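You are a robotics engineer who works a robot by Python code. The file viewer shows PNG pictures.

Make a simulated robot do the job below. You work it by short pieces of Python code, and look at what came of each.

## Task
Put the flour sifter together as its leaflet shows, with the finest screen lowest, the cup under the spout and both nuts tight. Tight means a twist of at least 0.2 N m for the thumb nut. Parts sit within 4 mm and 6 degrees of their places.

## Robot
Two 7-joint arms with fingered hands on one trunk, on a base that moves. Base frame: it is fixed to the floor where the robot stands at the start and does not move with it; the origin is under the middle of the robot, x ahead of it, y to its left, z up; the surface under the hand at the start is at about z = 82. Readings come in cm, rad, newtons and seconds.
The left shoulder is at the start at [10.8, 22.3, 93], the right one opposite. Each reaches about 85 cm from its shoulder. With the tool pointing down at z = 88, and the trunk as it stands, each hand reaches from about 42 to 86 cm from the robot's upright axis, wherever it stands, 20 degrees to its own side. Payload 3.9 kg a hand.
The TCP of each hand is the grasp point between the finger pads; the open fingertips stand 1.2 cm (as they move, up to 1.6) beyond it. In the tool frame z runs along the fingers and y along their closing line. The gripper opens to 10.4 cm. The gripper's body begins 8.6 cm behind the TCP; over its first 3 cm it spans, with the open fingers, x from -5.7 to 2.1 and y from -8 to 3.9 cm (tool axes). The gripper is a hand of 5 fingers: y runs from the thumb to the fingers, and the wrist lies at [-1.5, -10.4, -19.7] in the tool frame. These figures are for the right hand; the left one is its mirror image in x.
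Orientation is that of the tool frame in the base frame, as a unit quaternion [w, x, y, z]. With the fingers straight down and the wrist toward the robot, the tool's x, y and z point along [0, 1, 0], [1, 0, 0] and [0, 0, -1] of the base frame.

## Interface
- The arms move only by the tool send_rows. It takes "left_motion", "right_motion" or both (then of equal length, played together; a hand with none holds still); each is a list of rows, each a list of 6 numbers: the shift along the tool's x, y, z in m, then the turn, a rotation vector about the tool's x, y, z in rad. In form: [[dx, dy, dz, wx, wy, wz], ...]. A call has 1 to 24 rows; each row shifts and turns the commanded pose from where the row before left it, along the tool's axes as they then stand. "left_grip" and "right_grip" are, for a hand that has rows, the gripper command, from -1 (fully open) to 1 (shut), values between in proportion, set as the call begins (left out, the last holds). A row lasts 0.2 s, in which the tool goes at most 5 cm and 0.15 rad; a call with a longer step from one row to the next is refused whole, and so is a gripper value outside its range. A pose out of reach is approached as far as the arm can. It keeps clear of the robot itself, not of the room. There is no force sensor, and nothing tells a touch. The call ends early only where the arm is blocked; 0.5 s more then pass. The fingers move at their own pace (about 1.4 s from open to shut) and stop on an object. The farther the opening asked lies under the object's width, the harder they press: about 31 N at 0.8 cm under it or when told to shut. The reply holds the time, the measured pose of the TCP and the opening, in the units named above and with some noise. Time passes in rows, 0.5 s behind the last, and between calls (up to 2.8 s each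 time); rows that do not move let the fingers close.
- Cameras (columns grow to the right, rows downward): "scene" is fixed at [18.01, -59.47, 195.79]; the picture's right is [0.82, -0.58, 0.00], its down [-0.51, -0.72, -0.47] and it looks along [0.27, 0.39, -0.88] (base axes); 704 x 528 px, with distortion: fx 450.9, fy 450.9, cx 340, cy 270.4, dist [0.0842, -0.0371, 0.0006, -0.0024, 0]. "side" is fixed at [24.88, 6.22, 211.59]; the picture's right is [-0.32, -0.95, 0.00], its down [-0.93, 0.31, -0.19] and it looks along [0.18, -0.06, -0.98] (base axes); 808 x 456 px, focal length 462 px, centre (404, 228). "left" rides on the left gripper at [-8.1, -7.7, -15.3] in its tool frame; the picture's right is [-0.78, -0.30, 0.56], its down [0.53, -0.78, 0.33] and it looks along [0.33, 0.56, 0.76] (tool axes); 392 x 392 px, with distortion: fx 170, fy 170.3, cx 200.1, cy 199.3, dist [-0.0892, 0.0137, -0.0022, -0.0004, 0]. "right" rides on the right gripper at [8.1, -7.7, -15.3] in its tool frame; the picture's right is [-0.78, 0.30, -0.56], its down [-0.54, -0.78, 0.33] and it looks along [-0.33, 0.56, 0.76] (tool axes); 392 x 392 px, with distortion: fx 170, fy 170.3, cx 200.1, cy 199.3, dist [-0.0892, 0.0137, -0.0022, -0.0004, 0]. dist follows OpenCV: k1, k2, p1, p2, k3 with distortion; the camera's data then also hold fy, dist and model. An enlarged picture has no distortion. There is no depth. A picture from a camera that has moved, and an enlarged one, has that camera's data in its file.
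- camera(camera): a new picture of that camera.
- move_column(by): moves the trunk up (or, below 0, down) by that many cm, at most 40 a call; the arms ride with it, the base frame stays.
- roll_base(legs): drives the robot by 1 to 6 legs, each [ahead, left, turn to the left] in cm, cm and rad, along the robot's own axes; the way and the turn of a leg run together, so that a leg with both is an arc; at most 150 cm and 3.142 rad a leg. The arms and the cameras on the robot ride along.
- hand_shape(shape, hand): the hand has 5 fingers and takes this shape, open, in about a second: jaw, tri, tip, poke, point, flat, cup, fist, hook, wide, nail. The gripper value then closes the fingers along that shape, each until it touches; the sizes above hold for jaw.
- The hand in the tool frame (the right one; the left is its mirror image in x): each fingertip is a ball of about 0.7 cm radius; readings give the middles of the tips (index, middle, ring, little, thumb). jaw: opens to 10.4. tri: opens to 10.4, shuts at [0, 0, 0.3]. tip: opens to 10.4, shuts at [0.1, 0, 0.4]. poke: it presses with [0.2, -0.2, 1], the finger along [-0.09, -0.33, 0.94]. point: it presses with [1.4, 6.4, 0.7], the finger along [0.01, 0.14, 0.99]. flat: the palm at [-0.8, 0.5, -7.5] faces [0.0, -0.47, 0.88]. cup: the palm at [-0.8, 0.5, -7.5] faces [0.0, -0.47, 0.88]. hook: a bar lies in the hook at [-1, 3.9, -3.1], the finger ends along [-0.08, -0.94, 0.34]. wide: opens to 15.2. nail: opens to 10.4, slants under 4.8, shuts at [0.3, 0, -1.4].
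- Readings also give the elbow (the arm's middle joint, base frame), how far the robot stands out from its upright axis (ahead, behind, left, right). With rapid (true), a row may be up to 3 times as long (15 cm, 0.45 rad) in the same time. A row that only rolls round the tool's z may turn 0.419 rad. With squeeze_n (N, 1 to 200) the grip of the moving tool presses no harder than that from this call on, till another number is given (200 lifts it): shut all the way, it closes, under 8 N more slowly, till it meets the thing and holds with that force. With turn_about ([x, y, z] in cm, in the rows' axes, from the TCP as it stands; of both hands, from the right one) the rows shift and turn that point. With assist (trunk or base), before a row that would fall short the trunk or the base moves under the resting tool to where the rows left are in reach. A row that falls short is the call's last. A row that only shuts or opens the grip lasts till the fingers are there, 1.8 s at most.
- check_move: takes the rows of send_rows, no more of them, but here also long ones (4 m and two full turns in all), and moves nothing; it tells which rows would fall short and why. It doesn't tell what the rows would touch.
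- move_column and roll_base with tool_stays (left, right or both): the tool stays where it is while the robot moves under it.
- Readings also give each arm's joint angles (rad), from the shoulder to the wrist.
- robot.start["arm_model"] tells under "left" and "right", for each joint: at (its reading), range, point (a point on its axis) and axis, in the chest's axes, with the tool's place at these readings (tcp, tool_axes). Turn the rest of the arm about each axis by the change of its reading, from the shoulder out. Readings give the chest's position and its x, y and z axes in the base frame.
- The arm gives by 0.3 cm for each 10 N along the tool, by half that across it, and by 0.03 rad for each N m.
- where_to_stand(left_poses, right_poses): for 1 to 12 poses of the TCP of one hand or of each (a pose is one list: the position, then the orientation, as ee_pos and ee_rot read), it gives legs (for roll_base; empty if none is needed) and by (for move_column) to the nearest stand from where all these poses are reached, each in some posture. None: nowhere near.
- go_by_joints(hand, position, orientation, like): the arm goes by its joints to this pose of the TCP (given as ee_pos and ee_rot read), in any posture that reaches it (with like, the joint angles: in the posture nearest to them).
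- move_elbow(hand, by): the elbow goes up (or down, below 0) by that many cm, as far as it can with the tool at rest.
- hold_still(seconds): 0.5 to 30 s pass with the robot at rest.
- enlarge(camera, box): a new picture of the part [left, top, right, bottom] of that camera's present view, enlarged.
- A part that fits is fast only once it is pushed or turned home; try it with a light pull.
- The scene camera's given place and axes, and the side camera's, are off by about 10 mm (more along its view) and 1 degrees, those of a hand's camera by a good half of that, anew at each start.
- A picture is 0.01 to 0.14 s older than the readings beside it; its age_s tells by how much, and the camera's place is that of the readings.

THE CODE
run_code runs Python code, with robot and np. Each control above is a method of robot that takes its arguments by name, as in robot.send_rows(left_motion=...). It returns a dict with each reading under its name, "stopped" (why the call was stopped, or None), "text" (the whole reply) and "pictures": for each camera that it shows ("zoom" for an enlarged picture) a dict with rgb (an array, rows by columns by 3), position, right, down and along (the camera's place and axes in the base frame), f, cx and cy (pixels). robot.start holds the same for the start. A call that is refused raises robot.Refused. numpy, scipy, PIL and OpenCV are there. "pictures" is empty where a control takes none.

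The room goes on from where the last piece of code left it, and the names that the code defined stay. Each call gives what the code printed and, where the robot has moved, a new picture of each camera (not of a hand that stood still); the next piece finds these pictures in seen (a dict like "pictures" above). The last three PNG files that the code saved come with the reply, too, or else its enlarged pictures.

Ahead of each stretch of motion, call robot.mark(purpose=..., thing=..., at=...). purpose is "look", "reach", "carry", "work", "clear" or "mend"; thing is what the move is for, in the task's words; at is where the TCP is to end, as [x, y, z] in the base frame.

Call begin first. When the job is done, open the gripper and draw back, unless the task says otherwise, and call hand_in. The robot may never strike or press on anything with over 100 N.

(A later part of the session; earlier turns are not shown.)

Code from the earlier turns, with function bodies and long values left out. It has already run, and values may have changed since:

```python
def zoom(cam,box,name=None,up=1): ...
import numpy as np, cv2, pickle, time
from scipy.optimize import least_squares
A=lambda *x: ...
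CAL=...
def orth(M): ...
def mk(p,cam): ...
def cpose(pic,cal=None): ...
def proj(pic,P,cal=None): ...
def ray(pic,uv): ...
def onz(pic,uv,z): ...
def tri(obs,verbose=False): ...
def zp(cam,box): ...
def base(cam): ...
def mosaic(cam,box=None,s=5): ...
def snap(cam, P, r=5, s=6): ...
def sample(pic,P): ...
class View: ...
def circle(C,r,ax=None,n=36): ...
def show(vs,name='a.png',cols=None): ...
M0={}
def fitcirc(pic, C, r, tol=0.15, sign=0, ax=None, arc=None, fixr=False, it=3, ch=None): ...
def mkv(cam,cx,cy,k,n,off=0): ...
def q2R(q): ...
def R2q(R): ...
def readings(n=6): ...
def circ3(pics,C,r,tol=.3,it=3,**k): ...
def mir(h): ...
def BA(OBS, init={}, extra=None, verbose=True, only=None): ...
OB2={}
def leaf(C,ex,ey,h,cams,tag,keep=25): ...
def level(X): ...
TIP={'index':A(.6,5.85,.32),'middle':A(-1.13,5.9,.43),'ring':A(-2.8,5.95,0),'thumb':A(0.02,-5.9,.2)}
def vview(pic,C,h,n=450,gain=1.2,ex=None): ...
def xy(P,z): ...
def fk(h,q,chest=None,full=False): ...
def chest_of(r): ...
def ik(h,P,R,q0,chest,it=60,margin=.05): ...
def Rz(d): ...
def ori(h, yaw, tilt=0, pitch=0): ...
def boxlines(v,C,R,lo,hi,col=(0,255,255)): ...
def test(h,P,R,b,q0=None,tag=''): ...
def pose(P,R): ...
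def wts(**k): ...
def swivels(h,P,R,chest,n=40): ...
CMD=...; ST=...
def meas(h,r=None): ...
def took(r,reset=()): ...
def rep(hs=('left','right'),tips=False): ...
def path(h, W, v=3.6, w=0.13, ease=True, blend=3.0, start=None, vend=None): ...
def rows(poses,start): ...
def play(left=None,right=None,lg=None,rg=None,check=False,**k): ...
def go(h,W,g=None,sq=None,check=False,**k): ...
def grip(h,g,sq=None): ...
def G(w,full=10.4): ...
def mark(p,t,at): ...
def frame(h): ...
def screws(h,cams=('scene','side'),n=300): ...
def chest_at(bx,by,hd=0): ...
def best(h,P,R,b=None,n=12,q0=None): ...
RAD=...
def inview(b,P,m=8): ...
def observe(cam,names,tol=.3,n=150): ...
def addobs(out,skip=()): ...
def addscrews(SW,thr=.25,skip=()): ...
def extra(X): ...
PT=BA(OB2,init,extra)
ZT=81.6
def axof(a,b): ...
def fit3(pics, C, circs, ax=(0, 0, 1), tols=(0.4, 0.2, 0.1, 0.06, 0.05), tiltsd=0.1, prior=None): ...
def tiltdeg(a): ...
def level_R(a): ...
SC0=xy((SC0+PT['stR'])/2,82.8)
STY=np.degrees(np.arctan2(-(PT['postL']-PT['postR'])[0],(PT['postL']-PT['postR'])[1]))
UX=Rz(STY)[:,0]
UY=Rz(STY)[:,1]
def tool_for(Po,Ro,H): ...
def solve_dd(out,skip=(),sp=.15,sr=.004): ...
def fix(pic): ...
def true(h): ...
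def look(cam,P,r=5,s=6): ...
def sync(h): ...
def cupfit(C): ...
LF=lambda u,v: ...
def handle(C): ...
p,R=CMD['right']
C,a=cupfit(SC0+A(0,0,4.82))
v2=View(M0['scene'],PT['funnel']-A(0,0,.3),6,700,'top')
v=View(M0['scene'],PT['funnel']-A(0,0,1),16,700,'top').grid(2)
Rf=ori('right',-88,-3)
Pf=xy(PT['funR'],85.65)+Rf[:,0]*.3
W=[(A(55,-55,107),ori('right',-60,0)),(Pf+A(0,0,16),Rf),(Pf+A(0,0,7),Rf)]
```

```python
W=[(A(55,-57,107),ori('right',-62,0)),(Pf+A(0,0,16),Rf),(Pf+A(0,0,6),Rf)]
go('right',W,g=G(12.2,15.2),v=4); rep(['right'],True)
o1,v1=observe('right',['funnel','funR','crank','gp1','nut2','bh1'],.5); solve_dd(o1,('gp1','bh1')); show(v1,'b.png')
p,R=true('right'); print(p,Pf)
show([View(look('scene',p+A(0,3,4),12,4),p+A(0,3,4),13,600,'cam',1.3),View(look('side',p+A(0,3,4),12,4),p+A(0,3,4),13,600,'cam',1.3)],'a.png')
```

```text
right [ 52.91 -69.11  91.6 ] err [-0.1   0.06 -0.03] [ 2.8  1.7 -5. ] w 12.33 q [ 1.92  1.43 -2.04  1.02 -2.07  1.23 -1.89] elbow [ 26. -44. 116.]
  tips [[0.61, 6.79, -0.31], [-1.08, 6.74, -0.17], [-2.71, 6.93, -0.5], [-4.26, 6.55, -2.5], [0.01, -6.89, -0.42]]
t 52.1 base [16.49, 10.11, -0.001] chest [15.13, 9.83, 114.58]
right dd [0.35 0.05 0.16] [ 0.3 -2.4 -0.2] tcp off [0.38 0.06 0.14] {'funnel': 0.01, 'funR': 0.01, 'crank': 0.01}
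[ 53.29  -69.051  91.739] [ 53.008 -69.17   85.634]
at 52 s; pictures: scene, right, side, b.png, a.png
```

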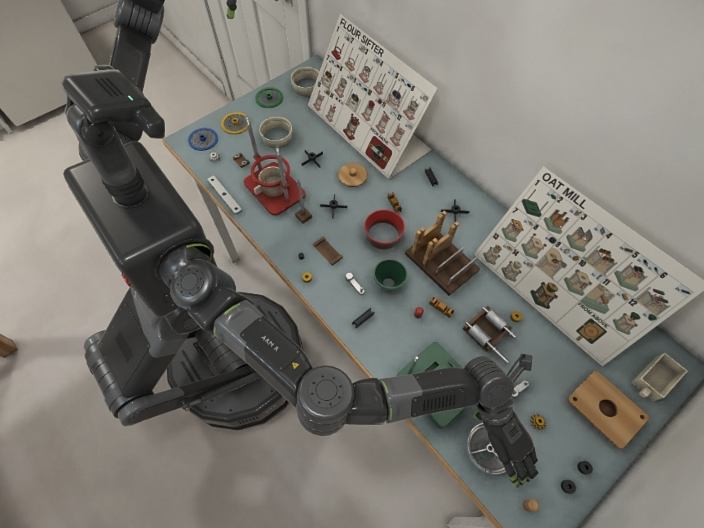

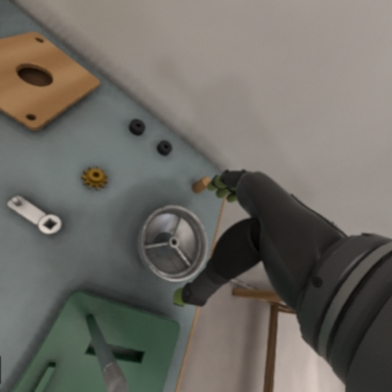

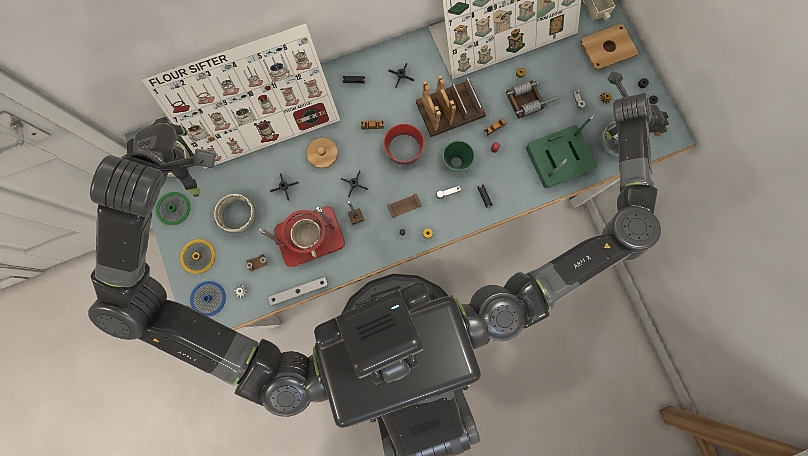

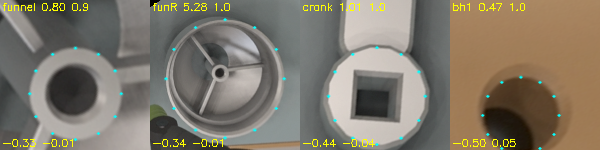

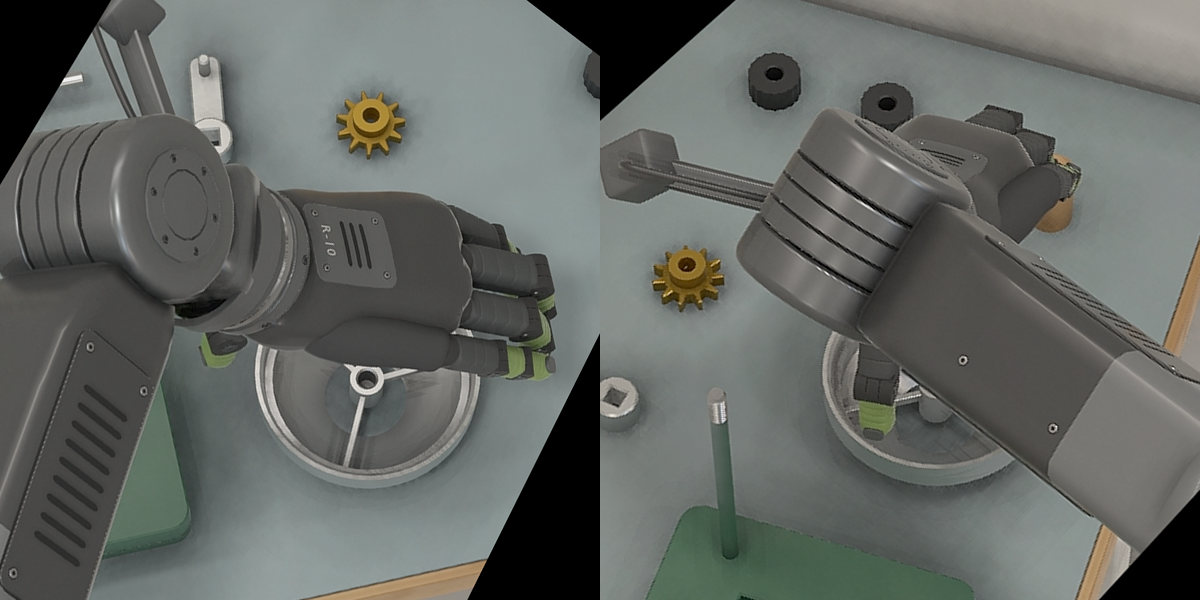

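```python
o4,v4=observe('left',['postL','blue','yellow','padA','padB','barL','barM','ring1','washL','stR'],.5); solve_dd(o4)
fp,fr=frame('right'); pt,Rt=true('right'); X=A([fp+fr@PT[s] for s in('s1','s2','s3','s4')]); Xt=A([pt+Rt@PT[s] for s in('s1','s2','s3','s4')])
v=View(look('scene',X.mean(0),3),X.mean(0),2.5,500,'cam',1.5).mark(X).mark(Xt,(0,255,255))
F=PT['funR']; v2=View(M0['side'],F-A(0,0,1.5),6.5,700,'cam',1.2)
for dz,r in((0,5.29),(-1.5,5.29),(-1.1,4.5),(-4.3,2.0)): v2.circ(F+A(0,0,dz),r,dots=60)
show([v],'a.png'); show([v2],'b.png')
```

```text
left dd [-0.01  0.04  0.02] [ 0.7 -1.2 -1.5] tcp off [0.03 0.04 0.04] {'postL': 0.02, 'blue': 0.02, 'yellow': 0.01, 'padA': 0.07, 'padB': 0.06, 'barL': 0.01, 'barM': 0.01, 'ring1': 0.02, 'washL': 0.01, 'stR': 0.01}
at 52 s; pictures: a.png, b.png
```

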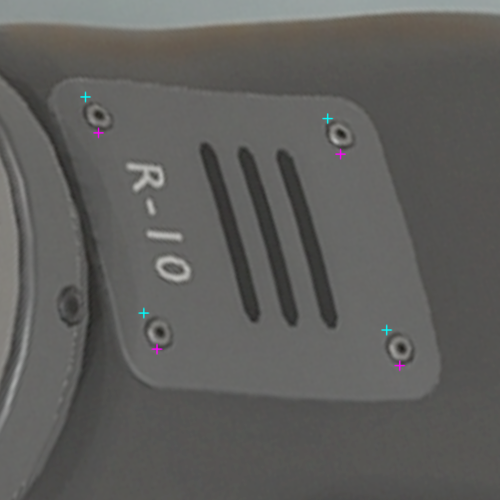

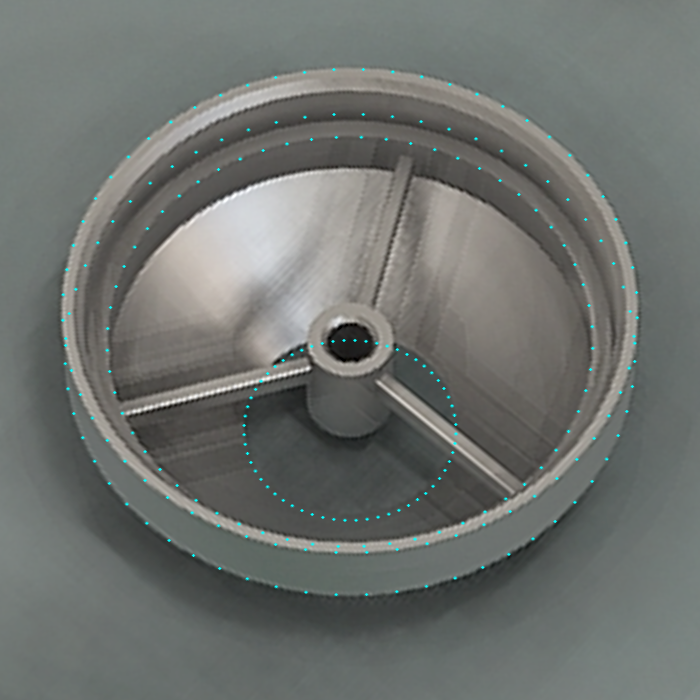

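```python
p,R=meas('right'); b=base('right'); print(R.T@(b['p0']-p))
src=open('lib4.py').read()
src=src.replace("fp,fr=o[3] if len(o)>3 else (np.zeros(3),np.eye(3)); FP.append(fp);FR.append(fr)","fp,fr=o[3][:2] if len(o)>3 else (np.zeros(3),np.eye(3)); FP.append(fp);FR.append(fr);HK.append(o[3][2] if len(o)>3 else None)")
src=src.replace("FP=[];FR=[]","FP=[];FR=[];HK=[]")
src=src.replace("hand=np.nonzero(CI>1)[0]; nh=len(hand); o0=24+6*nh","hand=np.nonzero(CI>1)[0]; keys=[pics[k][0]['key'] for k in hand]; keys+=sorted(set(k for k in HK if k and k not in keys)); nh=len(keys); o0=24+6*nh; hi=np.array([i for i,k in enumerate(HK) if k]); hk=np.array([keys.index(k) for k in HK if k]); n1=len(hand)")
src=src.replace("sd=A(.04,.04,.04,.001,.001,.001)","sd=A(.08,.08,.08,.0013,.0013,.0013)")
src=src.replace("if nh: P[hand]+=D[:,:3]; R[hand]=Rot.from_rotvec(D[:,3:]).as_matrix()@R[hand]","DM=Rot.from_rotvec(D[:,3:]).as_matrix(); P[hand]+=D[:n1,:3]; R[hand]=DM[:n1]@R[hand]")
src=src.replace("W=FP+np.einsum('nij,nj->ni',FR,X[I]); q","W=FP+np.einsum('nij,nj->ni',FR,X[I]); cc=FP[hi]+FR[hi]@A(8.1,-7.7,-15.3); W[hi]=cc+D[hk,:3]+np.einsum('nij,nj->ni',DM[hk],W[hi]-cc); q")
src=src.replace("    PT=dict(zip(names,X))","    PT=dict(zip(names,X))\n    for k,d in zip(keys,D):\n        if k[1]==ST['r']['time']: DD[k[0]]=(k[1],d.copy())\n    globals()['LASTD']=dict(zip(keys,D))")
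open('lib4.py','w').write(src); exec(src)
for h in('left','right'): M0[h]['key']=(h,0.0)
# give the old hand observations their keys
for n in ['s1','s2','s3','s4']+list(TIP):
    L=[]
    for o in OB2[n]:
        if len(o[3])==2:
            h='left' if np.linalg.det(o[3][1])<0 else 'right'; z=o[3][0][2]
            t=0.0 if 100<z<115 else 2.8 if z>115 else 8.5
            o=o[:2]+(.03 if n[0]=='s' else o[2],o[3]+((h,t),))
        L.append(o)
    OB2[n]=L
OB2['cup0']=OB2.pop('cup')
def frame(h):
    p,R=meas(h); return p,R*mir(h),(h,ST['r']['time'])
s7=open('lib7.py').read().replace("p,R=meas(h); return p,R*mir(h)","p,R=meas(h); return p,R*mir(h),(h,ST['r']['time'])").replace("fp,fr=frame(h); out=[]","fp,fr,fk_=frame(h); out=[]").replace("(.04,(fp,fr))","(.03,(fp,fr,fk_))").replace("m=int(.22*v.k)","m=int(.35*v.k)")
open('lib7.py','w').write(s7); exec(s7)
SW=screws('right')+screws('left')
for v,o in SW: print({k:(round(float(x[1]),1),np.round(x[2],2)) for k,x in o.items()})
show([v for v,o in SW],'a.png')
addscrews(SW); addobs(o1,('gp1',)); addobs(o4)
def reBA(only=()):
    keep={k:v for k,v in PT.items() if k not in OB2}
    P=BA(OB2,{**{k:PT[k] for k in OB2 if k in PT}},extra,only=only); PT.clear(); PT.update(P); PT.update(keep); pickle.dump(CAL,open('CAL.pkl','wb'))
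reBA(['funnel','stR','postR','blue','s1','index','cup0'])
for k,d in LASTD.items(): print(k,np.round(d[:3],2),np.round(d[3:]*1000,1))
```

```text
[  8.044  -7.65  -15.385]
{'s1': (12.3, array([-0.24, -0.09])), 's2': (12.9, array([-0.21, -0.09])), 's3': (10.6, array([-0.2 , -0.08])), 's4': (12.9, array([-0.19, -0.11]))}
{'s1': (26.3, array([-0.16, -0.1 ])), 's2': (23.1, array([-0.17, -0.06])), 's3': (21.3, array([-0.17, -0.07])), 's4': (6.5, array([0.06, 0.29]))}
scene [1.08 0.73 0.12] [-1.6 -2.2 23.8] +- [0.12 0.1  0.12] [0.8 1.  0.9]
side [0.23 0.47 0.08] [-5.2  0.2 -6.1] +- [0.08 0.1  0.12] [0.9 0.7 1. ]
left [ 0.06  0.26 -0.64] [ -2.3   6.5 -19. ] +- [0.05 0.05 0.07] [1.3 1.2 1.2]
right [-0.   -0.17 -0.9 ] [ 9.4  5.9 11.3] +- [0.05 0.05 0.07] [1.2 1.4 1.4]
rms 0.023 dd [0.051 0.06  0.051] [1.64 1.05 0.89]
blue [45.8  55.98 83.24] sd [0.09 0.08 0.1 ] miss [0.01 0.01 0.05 0.02 0.02]
postR [ 54.04  17.39 106.36] sd [0.06 0.04 0.09] miss [0.   0.09 0.   0.  ]
postL [ 53.36  31.37 106.36] sd [0.07 0.06 0.09] miss [0.02 0.13 0.01 0.11]
funnel [ 52.55 -69.11  84.88] sd [0.07 0.08 0.09] miss [0.01 0.01 0.02 0.01]
gp1 [ 57.9  -57.24  98.22] sd [0.09 0.07 0.17] miss [0.  0.1]
cap [46.63 -0.91 83.37] sd [0.06 0.05 0.1 ] miss [0.   0.   0.   0.1  0.01]
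s1 [ -0.09   0.03 -11.49] sd [0.04 0.05 0.06] miss [0.02 0.02 0.01 0.01 0.01 0.01 0.02 0.01 0.01 0.02]
index [0.6  5.86 0.32] sd [0.05 0.05 0.06] miss [0.02 0.02 0.01]
stR [53.65 24.37 91.08] sd [0.07 0.05 0.09] miss [0.   0.   0.   0.01 0.01]
cup0 [ 51.44 -36.26  86.54] sd [0.06 0.06 0.09] miss [0.01 0.01 0.01 0.  ]
('left', 0.0) [-0.06  0.08  0.1 ] [-2.1 -0.4  0.2]
('left', 8.5) [-0.06  0.06  0.05] [-0.4 -0.   1. ]
('left', 52.1) [ 0.07 -0.14 -0.05] [ 3.4  0.3 -0.7]
('right', 0.0) [-0.05  0.   -0.08] [-1.1  0.8 -0.4]
('right', 8.5) [-0.    0.01 -0.02] [-1.3  0.7 -2. ]
('right', 52.1) [0.08 0.   0.01] [ 1.7 -2.8  0.8]
('left', 2.8) [ 0.03 -0.03  0.  ] [ 0.  -0.  -0.1]
('right', 2.8) [-0.    0.01 -0.01] [0.  0.1 0. ]
at 52 s; pictures: a.png
```

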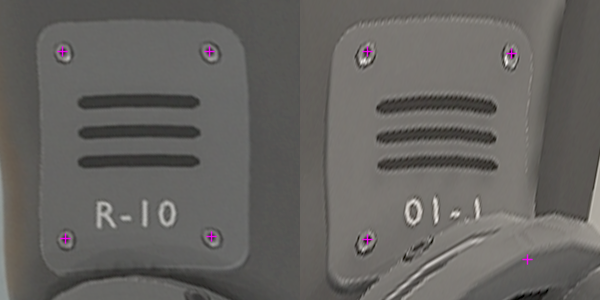

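```python
def derive():
    global ZT,SC0,STY,UX,UY
    ZT=PT['nut1'][2]-1.5; d=PT['postL']-PT['postR']; STY=np.degrees(np.arctan2(-d[0],d[1])); UX=Rz(STY)[:,0]; UY=Rz(STY)[:,1]
    SC0=xy(((PT['postL']+PT['postR'])/2+PT['stR'])/2,ZT+1.28); print('ZT',ZT,SC0,STY)
derive()
T=sync('right'); print(true('right')[0]-meas('right')[0])
Pf=PT['funR']+A(0,0,-.35)+Rf[:,0]*.25+Rf[:,1]*.1
go('right',[T(Pf,Rf)],v=2.5)
grip('right',1,sq=12); rep(['right'],True)
pr=snap('right',PT['funR'],6.5,3); ps=look('scene',PT['funR'],7)
FUNC=[(0,5.29),(-1.13,.8),(-1.1,4.5,'far')]
C,a,q=fit3([pr,ps],PT['funR'],FUNC,tols=(.3,.2,.1,.06),tiltsd=.03); print(C,tiltdeg(a),q,PT['funR'])
show([View(q,C,8,500,'cam',1.2).circ(C,5.29,ax=a) for q in(pr,ps)],'a.png')
```

```text
ZT 81.71792811652203 [53.675 24.375 82.998] 2.7961761378692875
[ 0.128  0.02  -0.026]
right [ 52.86 -69.35  85.82] err [ 0.18 -0.13  0.13] [ 0.8 -9.1  6. ] w 10.44 q [ 1.79  1.41 -2.08  1.   -2.02  1.09 -1.82] elbow [ 26. -44. 114.]
  tips [[0.58, 5.82, 0.32], [-1.11, 5.69, 0.39], [-2.67, 5.21, 0.01], [-4.27, 5.26, -1.73], [0.02, -6.12, 0.13]]
t 54.8 base [16.49, 10.11, -0.001] chest [15.44, 9.83, 113.97]
[ 52.5   -69.201  86.117] [ 2.45 -5.07] [0.19, 0.33, 0.19, 0.32, 0.24, 0.11] [ 52.553 -69.108  86.023]
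at 55 s; pictures: scene, right, side, a.png
```

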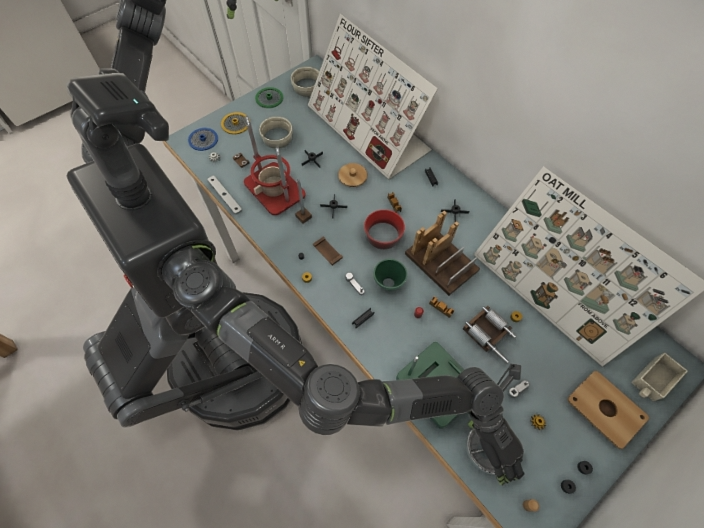

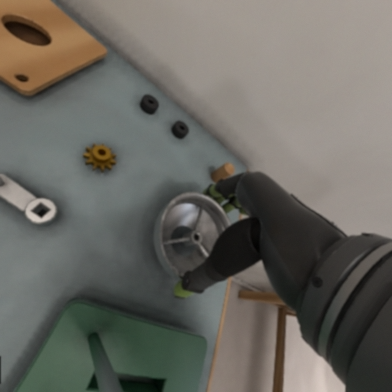

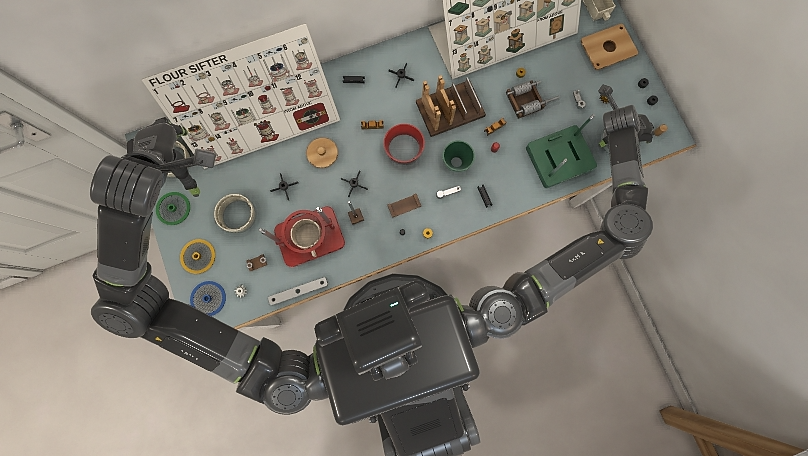

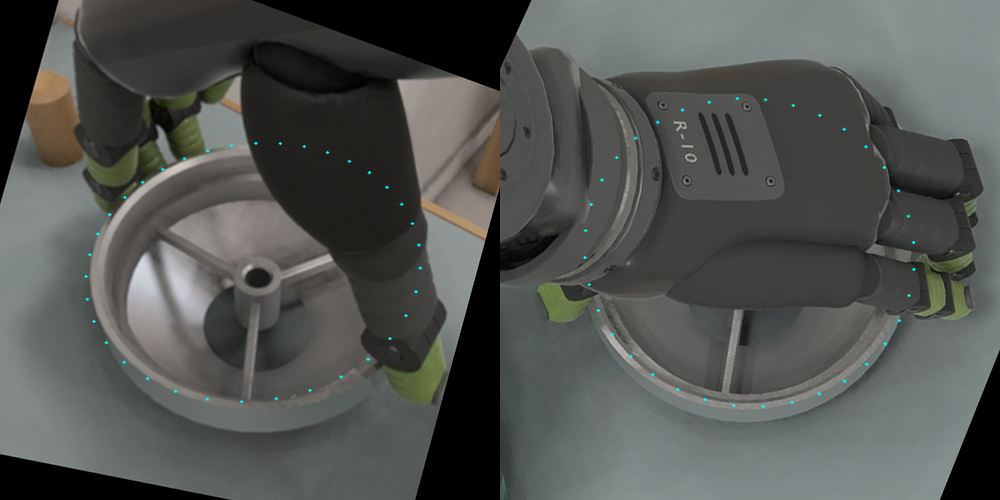

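```python
for b in [(16.5,10),(10,0),(16.5,20)]:
  print('base',b)
  for h,psis in(('left',(75,93,-70,-87)),('right',(-69,-87,76,93))):
    for psi in psis:
        o=[best(h,xy(SC0,z),ori(h,psi,28),b,n=8) for z in(92.5,110)]
        print(' ',h,psi,[(x[0],x[1][[1,3,5,6]].tolist()) if x else None for x in o])
```

```text
base (16.5, 10)
  left 75 [None, (0.02, [0.27, 2.31, -1.31, 2.98])]
  left 93 [None, None]
  left -70 [(0.68, [0.97, 1.83, -1.26, -0.33]), (0.45, [0.87, 1.76, -1.56, -0.04])]
  left -87 [(0.54, [0.87, 1.68, -1.27, -0.71]), (0.36, [0.84, 1.61, -1.53, -0.48])]
  right -69 [None, (0.05, [-0.35, 1.47, 1.94, -0.09])]
  right -87 [None, None]
  right 76 [(0.03, [0.17, 1.49, 0.75, 2.97]), (0.04, [0.16, 1.42, 0.94, 2.97])]
  right 93 [(0.33, [-0.07, 1.26, 0.91, 2.23]), (0.13, [0.03, 1.17, 1.37, 2.87])]
base (10, 0)
  left 75 [(0.07, [0.91, 2.32, -1.94, 2.78]), (0.22, [0.84, 2.23, -1.79, 2.7])]
  left 93 [None, (0.02, [0.7, 2.11, -1.98, 2.98])]
  left -70 [(0.51, [0.96, 1.43, -1.5, -0.64]), (0.41, [0.96, 1.35, -1.6, -0.54])]
  left -87 [(0.46, [0.86, 1.27, -1.53, -1.02]), (0.2, [0.82, 1.19, -1.8, -0.78])]
  right -69 [None, None]
  right -87 [None, None]
  right 76 [(0.16, [-0.24, 0.78, 1.09, 2.83]), (0.08, [-0.29, 0.64, 1.31, 2.92])]
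  right 93 [None, None]
base (16.5, 20)
  left 75 [None, (0.02, [-0.07, 2.08, -1.24, 2.97])]
  left 93 [None, None]
  left -70 [(0.67, [0.67, 1.84, -1.29, -0.06]), (0.57, [0.64, 1.76, -1.44, 0.14])]
  left -87 [(0.64, [0.64, 1.67, -1.17, -0.5]), (0.45, [0.61, 1.59, -1.4, -0.31])]
  right -69 [(0.18, [-0.23, 1.93, 1.67, 0.3]), (0.11, [-0.06, 1.85, 1.9, -0.0])]
  right -87 [(0.1, [-0.3, 1.73, 1.77, 0.44]), (0.06, [-0.17, 1.66, 1.95, 0.18])]
  right 76 [(0.02, [0.48, 1.69, 0.93, 2.98]), (0.06, [0.44, 1.61, 1.02, 2.94])]
  right 93 [(0.31, [0.36, 1.5, 1.21, 2.69]), (0.15, [0.32, 1.42, 1.42, 2.86])]
at 55 s; pictures: none, as the robot has not moved
```

```python
took(robot.hand_shape(shape='tip',hand='left'),('left',))
CMD['right']=meas('right'); p,R=CMD['right']
Rp=ori('right',-1.7,-3); Pp=xy(SC0,112.5)+Rp[:,0]*.25
WR=[(p+A(0,0,20),R),(A(52,-30,113),ori('right',-45,-3)),(Pp+A(0,-8,1),Rp),(Pp,Rp)]
WL=[(A(46,54,103),ori('left',0,28))]
pr_=path('right',WR,v=4.3,blend=5); pl_=path('left',WL,v=2.2,w=.07)
print(len(pr_),len(pl_)); t=play(left=pl_,right=pr_,check=True); print(t)
if t.startswith('every row'):
    mark('carry','funnel',xy(SC0,92.2))
    play(left=pl_,right=pr_,lg=G(3.6)); rep(tips=True)
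```

```text
29 20
every row is in reach
left fingertips at the last pose, as now bent (base frame): [[51.7, 53.8, 102.8], [45.6, 57.0, 106.7], [45.2, 58.7, 106.5], [45.0, 60.0, 106.3], [40.0, 54.0, 102.9]]
right fingertips at the last pose, as now bent (base frame): [[59.6, 25.0, 112.2], [59.3, 23.3, 112.2], [58.8, 21.8, 112.7], [58.8, 20.3, 114.4], [47.8, 24.8, 112.4]]
left [ 45.86  54.02 103.12] err [-0.14  0.02  0.12] [ 1.5  0.7 -3.1] w 3.78 q [ 1.81  2.04 -1.46  2.04  2.04 -1.17  0.14] elbow [  6.  62. 112.]
  tips [[-0.08, 2.52, 0.39], [0.93, -0.47, -4.67], [2.47, -0.68, -5.51], [3.73, -0.74, -6.25], [0.0, -2.55, 0.4]]
right [ 53.72  24.59 112.51] err [ 0.04 -0.03  0.02] [-0.  -2.3 -5.7] w 9.9 q [ 2.33 -0.13 -1.6   1.57 -1.52  1.6  -1.44] elbow [ 44.  -6. 134.]
  tips [[0.5, 5.6, 0.31], [-1.14, 5.37, 0.42], [-2.87, 5.01, 0.1], [-4.28, 5.04, -1.56], [-0.1, -6.07, 0.08]]
t 63.9 base [16.49, 10.11, -0.001] chest [15.2, 10.45, 113.96]
at 64 s; pictures: scene, right, left, side
```

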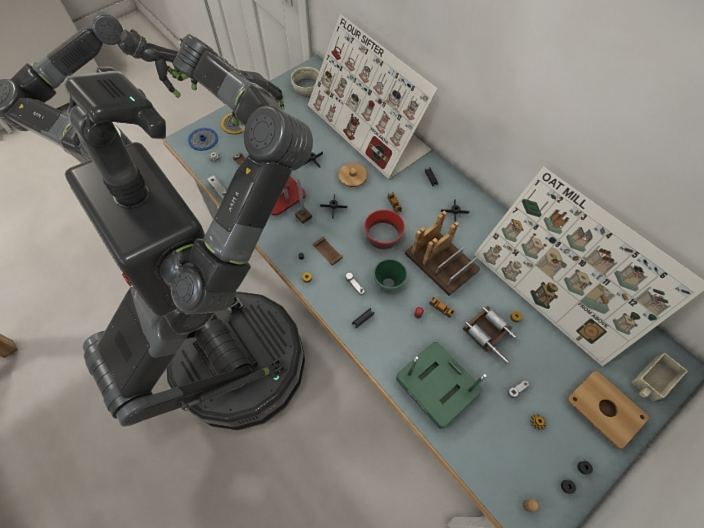

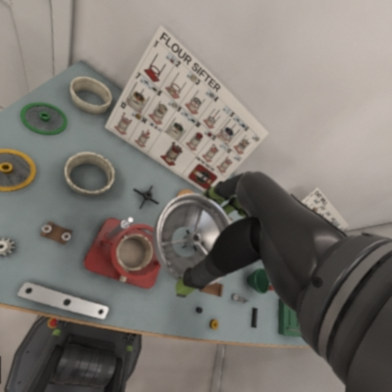

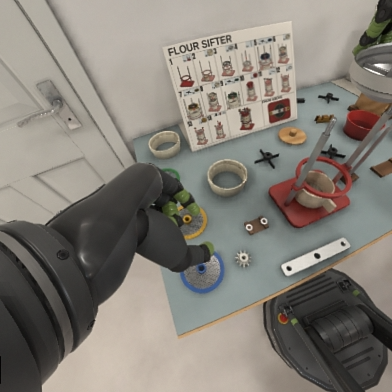

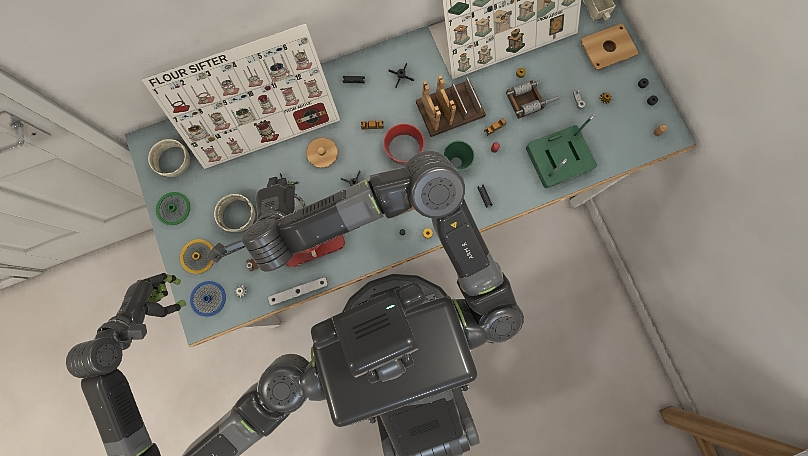

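```python
STATIC=['postL','postR','stR','blue','yellow','green','padA','padB','barL','barM','barR','ring1','ring2','washL','washR','hopper','nut1','cap','knob','padC']
def locate(h,names=None,skip=(),add=False,tol=.4,thr=.75,name=None):
    o,v=observe(h,names or STATIC,tol)
    good={k:x for k,x in o.items() if k not in skip and x[5]>=(.62 if k[:3]=='pad' or k=='stR' else thr) and abs(x[4]-RAD[k])<.025+.012*RAD[k]}
    # leave out flat views and outliers
    for k in list(good):
        p,d=ray(good[k][0],good[k][1])
        if d[2]>-.42: good.pop(k)
    import io,contextlib
    while len(good)>2:
        with contextlib.redirect_stdout(io.StringIO()): solve_dd(good)
        e={}
        for k,x in good.items():
            p,d=ray(x[0],x[1]); w=PT[k]-p; e[k]=np.linalg.norm(w-d*(w@d))
        k=max(e,key=e.get)
        if e[k]<.07: break
        good.pop(k)
    if good: solve_dd(good)
    else: print(h,'NOT LOCATED')
    if add: addobs(good)
    if name: show(v,name,12)
    return good
locate('right',add=True); locate('left',add=True)
p,R=true('right'); C0=p+R@A(-.25,-.3,-.35)
pr=look('right',C0,6.5,3); pl=look('left',C0,7,4)
vs=[View(q,C0-A(0,0,1),8,700,'cam',1.2).circ(C0,5.29).circ(C0-A(0,0,1.13),.8,dots=12).circ(C0-A(0,0,1.5),5.29) for q in(pr,pl)]; show(vs,'a.png')
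```

```text
right dd [ 0.03  0.03 -0.12] [ 0.6  1.  -0.8] tcp off [ 0.01  0.04 -0.13] {'postL': 0.0, 'green': 0.01, 'padA': 0.01, 'barM': 0.01, 'barR': 0.01, 'ring1': 0.01, 'washL': 0.01, 'washR': 0.0}
left dd [-0.09  0.13  0.08] [-0.6 -2.1  1.5] tcp off [-0.06  0.13  0.09] {'stR': 0.02, 'yellow': 0.03, 'padA': 0.01, 'padB': 0.02, 'barL': 0.01, 'barM': 0.0, 'barR': 0.01, 'ring1': 0.01, 'ring2': 0.02, 'washL': 0.0, 'washR': 0.0}
at 64 s; pictures: a.png
```

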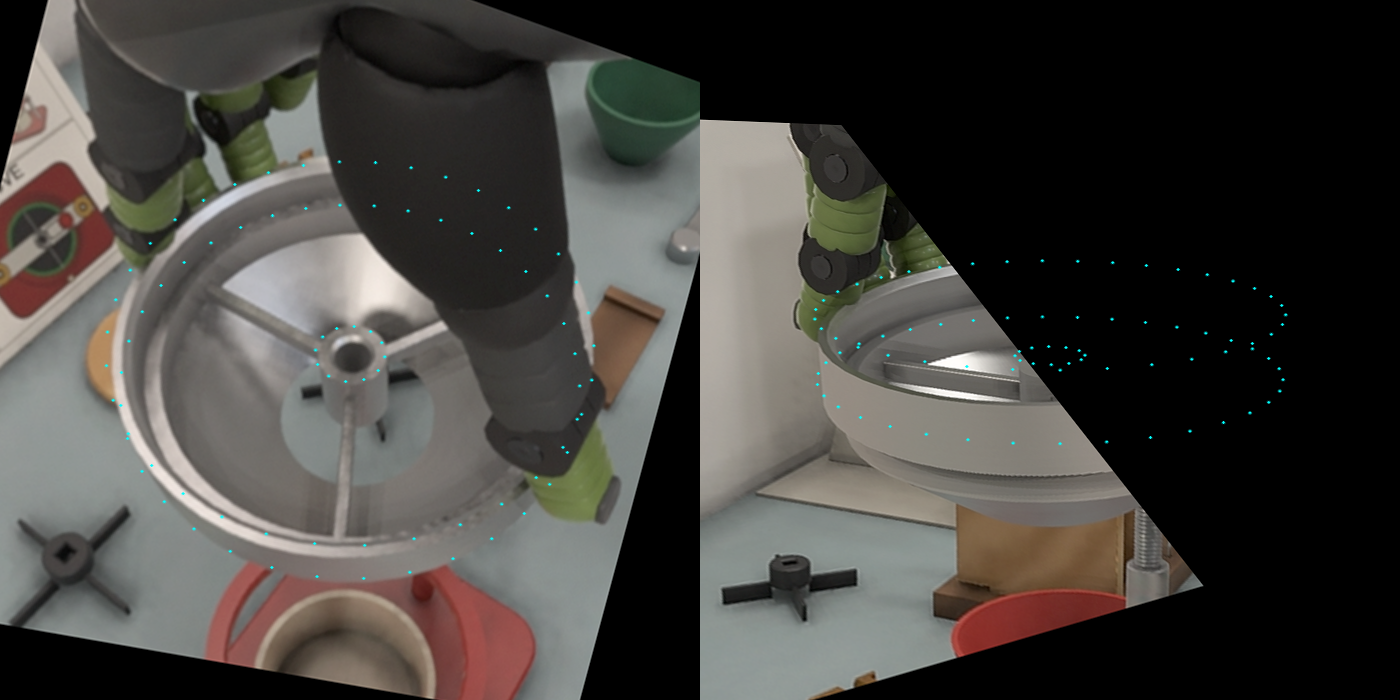

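```python
def fitpts(obs,C,ax=(0,0,1),verbose=True):
    # obs: (view, [(u,v)...], height, radius): picked points that lie on circles
    def res(x):
        a=axof(*x[3:]); r=[]
        for v,pts,hh,rad in obs:
            U=v.uv(circle(x[:3]+hh*a,rad,a,720)) if rad>0 else v.uv(x[:3]+hh*a)[None]
            for q in pts:
                if rad>0:
                    d=np.linalg.norm(U-A(q),axis=1); j=d.argmin(); t=U[(j+1)%720]-U[j-1]; t/=np.linalg.norm(t); w=A(q)-U[j]; r.append((t[0]*w[1]-t[1]*w[0])/v.k)
                else: r+=list((A(q)-U[0])/v.k)
        return np.r_[r,(x[3:]-A(ax[:2]))*.05]
    s=least_squares(res,np.r_[C,ax[0],ax[1]],diff_step=1e-5)
    if verbose: print('fit',s.x[:3],tiltdeg(axof(*s.x[3:])),'res',np.round(s.fun[:-2],2))
    return s.x[:3],axof(*s.x[3:])
C,a=fitpts([(vs[0],[(112,350),(325,156),(200,206),(330,557),(175,497)],0,5.29),(vs[0],[(352,353)],-1.13,0),(vs[1],[(350,403),(200,383),(240,267)],0,5.29),(vs[1],[(380,474),(250,463),(150,428)],-1.5,5.29)],C0)
C,a,q=fit3([pr,pl],C,[(0,5.29),(-1.13,.8),(-1.5,5.29,'near')],a,tols=(.08,.06,.05)); print(C,tiltdeg(a),q,R.T@(C-p))
vs=[View(q,C0-A(0,0,1),8,700,'cam',1.2).circ(C,5.29,ax=a).circ(C-a*1.13,.8,ax=a,dots=12).circ(C-a*1.5,5.29,ax=a) for q in(pr,pl)]; show(vs,'a.png')
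for t in A(ST['r']['right_fingertips']):
    w=p+R@t-C; print('tip height',round(w@a,2),'radius',round(np.linalg.norm(w-a*(w@a)),2))
```

```text
fit [ 53.404  24.341 112.468] [-2.32  3.6 ] res [ 0.01  0.06 -0.05 -0.    0.07 -0.01 -0.07  0.02 -0.02 -0.06  0.04 -0.02 -0.05]
[ 53.443  24.343 112.48 ] [-1.04  5.36] [0.54, 0.91, 0.26, 0.26, 0.24, 0.26] [-0.299 -0.272 -0.084]
tip height -0.48 radius 5.92
tip height -0.65 radius 5.69
tip height -0.4 radius 5.86
tip height 1.2 radius 6.69
tip height -0.04 radius 5.8
at 64 s; pictures: a.png
```

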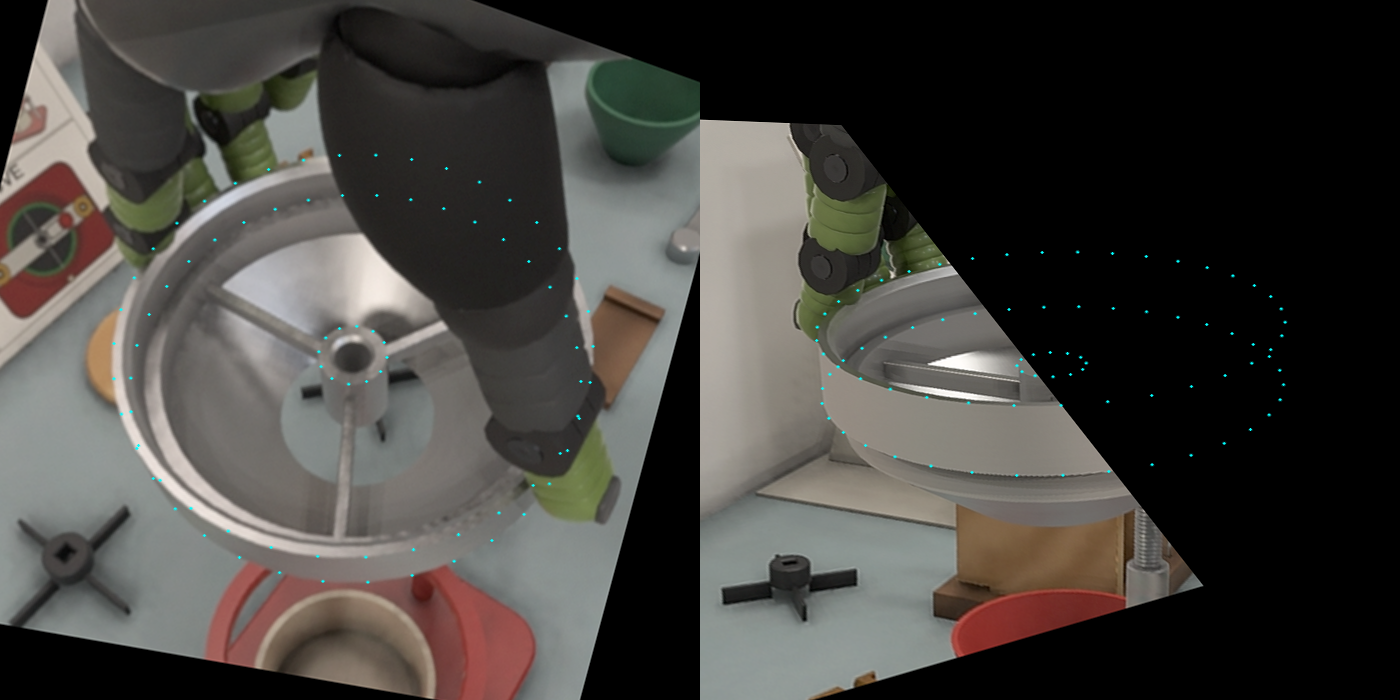

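```python
T=sync('right'); HOLD=(R.T@(C-p),R.T@level_R(a).T)
ZF=PT['stR'][2]+1.5; Rt_=level_R(axof(0,np.tan(np.radians(2.7)))).T
W=[T(*tool_for(xy(SC0,109),Rt_,HOLD)),T(*tool_for(xy(SC0,ZF+2),Rt_,HOLD))]
go('right',W,v=3,blend=1.5); rep(['right'],True)
locate('left',skip=('stR',)); locate('right',skip=('stR',))
p,R=true('right'); C0=p+R@HOLD[0]; a0=R@HOLD[1][:,2]
pr=look('right',C0,6.5,3); pl=look('left',C0,7,5)
C,a,q=fit3([pr,pl],C0,[(0,5.29),(-1.13,.8),(-1.5,5.29,'near')],a0,tols=(.2,.12,.08,.06,.05)); print(C0,C,tiltdeg(a),q,R.T@(C-p))
vs=[View(q,C0-A(0,0,1),8,600,'cam',1.2).circ(C,5.29,ax=a).circ(C-a*1.13,.8,ax=a,dots=12).circ(C-a*1.5,5.29,ax=a) for q in(pr,pl)]
vs.append(View(look('scene',C0+A(0,-4,6),10,5),C0+A(0,-4,6),10,600,'cam',1.3)); show(vs,'a.png')
```

```text
right [54.03 24.67 94.53] err [ 0.08  0.04 -0.09] [-5.1 -3.3  1.4] w 9.94 q [ 1.82 -0.14 -1.67  1.76 -2.    1.65 -1.21] elbow [ 51.  -6. 119.]
  tips [[0.6, 5.57, 0.46], [-1.11, 5.48, 0.56], [-2.8, 4.95, 0.05], [-4.28, 5.04, -1.56], [0.05, -6.07, 0.06]]
t 65.9 base [16.49, 10.11, -0.001] chest [15.42, 10.33, 113.67]
left dd [-0.09  0.16  0.09] [-1.4 -1.7  1.4] tcp off [-0.06  0.15  0.1 ] {'postL': 0.04, 'yellow': 0.03, 'padA': 0.01, 'barL': 0.0, 'barM': 0.0, 'barR': 0.01, 'ring1': 0.02, 'ring2': 0.04, 'washL': 0.01, 'washR': 0.0}
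right dd [0.02 0.08 0.01] [-1.4 -0.6  0.2] tcp off [0.03 0.06 0.02] {'postL': 0.01, 'green': 0.02, 'barM': 0.01, 'barR': 0.0, 'ring1': 0.0, 'ring2': 0.02, 'washL': 0.0, 'washR': 0.0, 'nut1': 0.01}
[53.781 24.446 94.644] [53.687 24.439 94.616] [0.49 3.02] [0.6, 0.71, 0.28, 0.51, 0.8, 0.32] [-0.308 -0.365 -0.055]
at 66 s; pictures: scene, right, side, a.png
```

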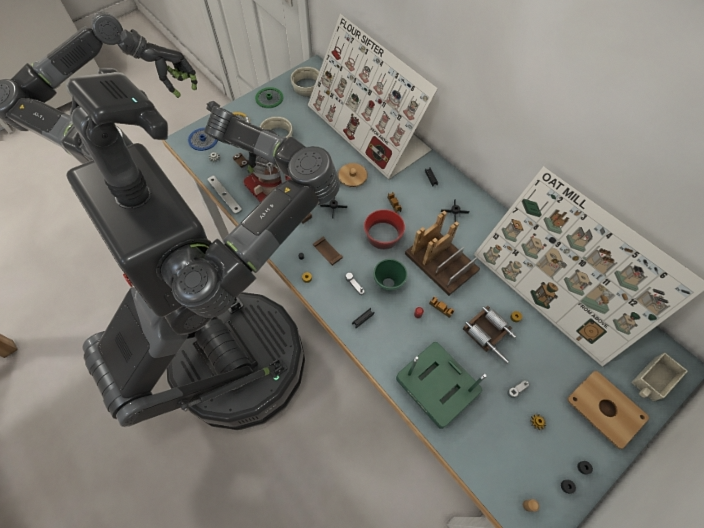

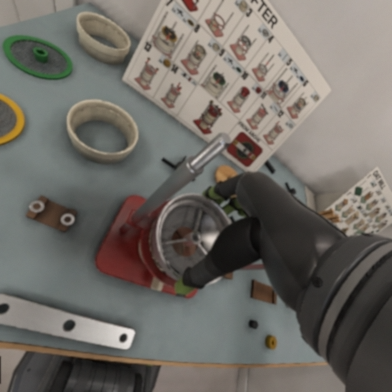

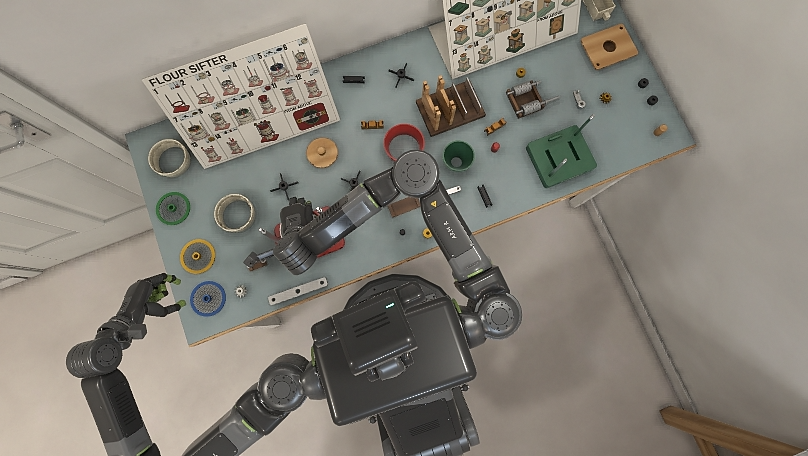

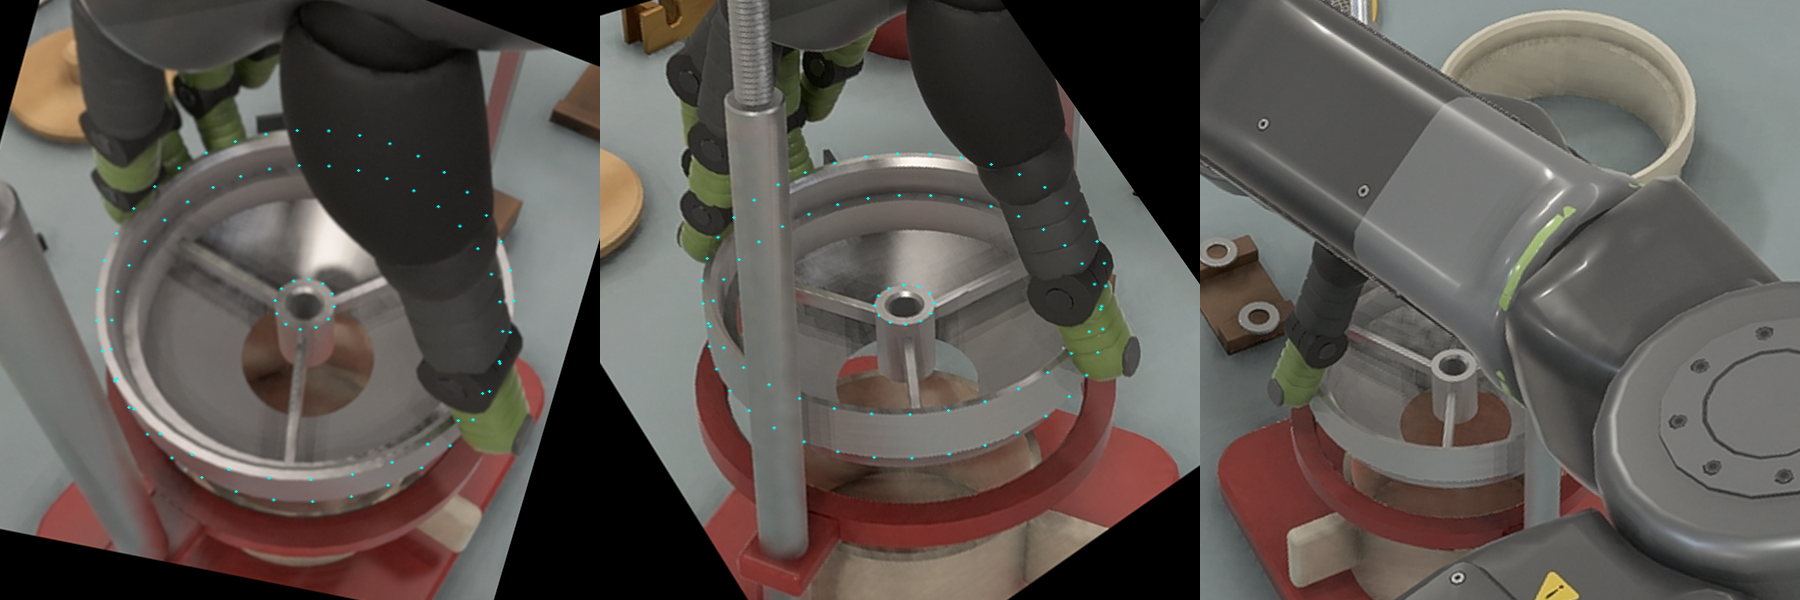

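```python
CMD['right']=meas('right'); p,R=CMD['right']
go('right',[(p+A(0,0,-(C[2]-ZF)-.1),None)],v=.7); rep(['right'],True)
locate('left',skip=('stR',)); pl=look('left',xy(SC0,ZF),7,5); ps=look('scene',xy(SC0,ZF),7)
C,a,q=fit3([pl,ps],xy(SC0,ZF),[(0,5.29),(-1.13,.8),(-1.5,5.29,'near')],tols=(.15,.1,.06,.05)); print(C,tiltdeg(a),q,ZF)
show([View(q,C-A(0,0,1),8,600,'cam',1.2).circ(C,5.29,ax=a).circ(C-a*1.13,.8,ax=a,dots=12).circ(C-a*1.5,5.29,ax=a) for q in(pl,ps)],'a.png')
```

```text
right [54.16 24.71 92.64] err [0.13 0.04 0.25] [ 1.4  1.4 -0. ] w 10.16 q [ 1.73 -0.14 -1.67  1.76 -2.09  1.67 -1.22] elbow [ 51.  -6. 116.]
  tips [[0.49, 5.54, 0.37], [-1.18, 5.33, 0.57], [-2.8, 4.95, 0.05], [-4.28, 5.04, -1.56], [-0.18, -6.14, 0.13]]
t 67.2 base [16.49, 10.11, -0.001] chest [15.27, 10.39, 114.04]
left dd [-0.09  0.15  0.08] [-1.1 -2.2  1.2] tcp off [-0.05  0.14  0.1 ] {'yellow': 0.04, 'padA': 0.02, 'barL': 0.01, 'barM': 0.0, 'barR': 0.01, 'ring1': 0.01, 'ring2': 0.02, 'washL': 0.01, 'washR': 0.01}
[53.626 24.337 92.624] [0.91 0.44] [0.51, 0.81, 0.36, 0.4, 0.76, 0.28] 92.5774331169786
at 67 s; pictures: scene, right, side, a.png
```

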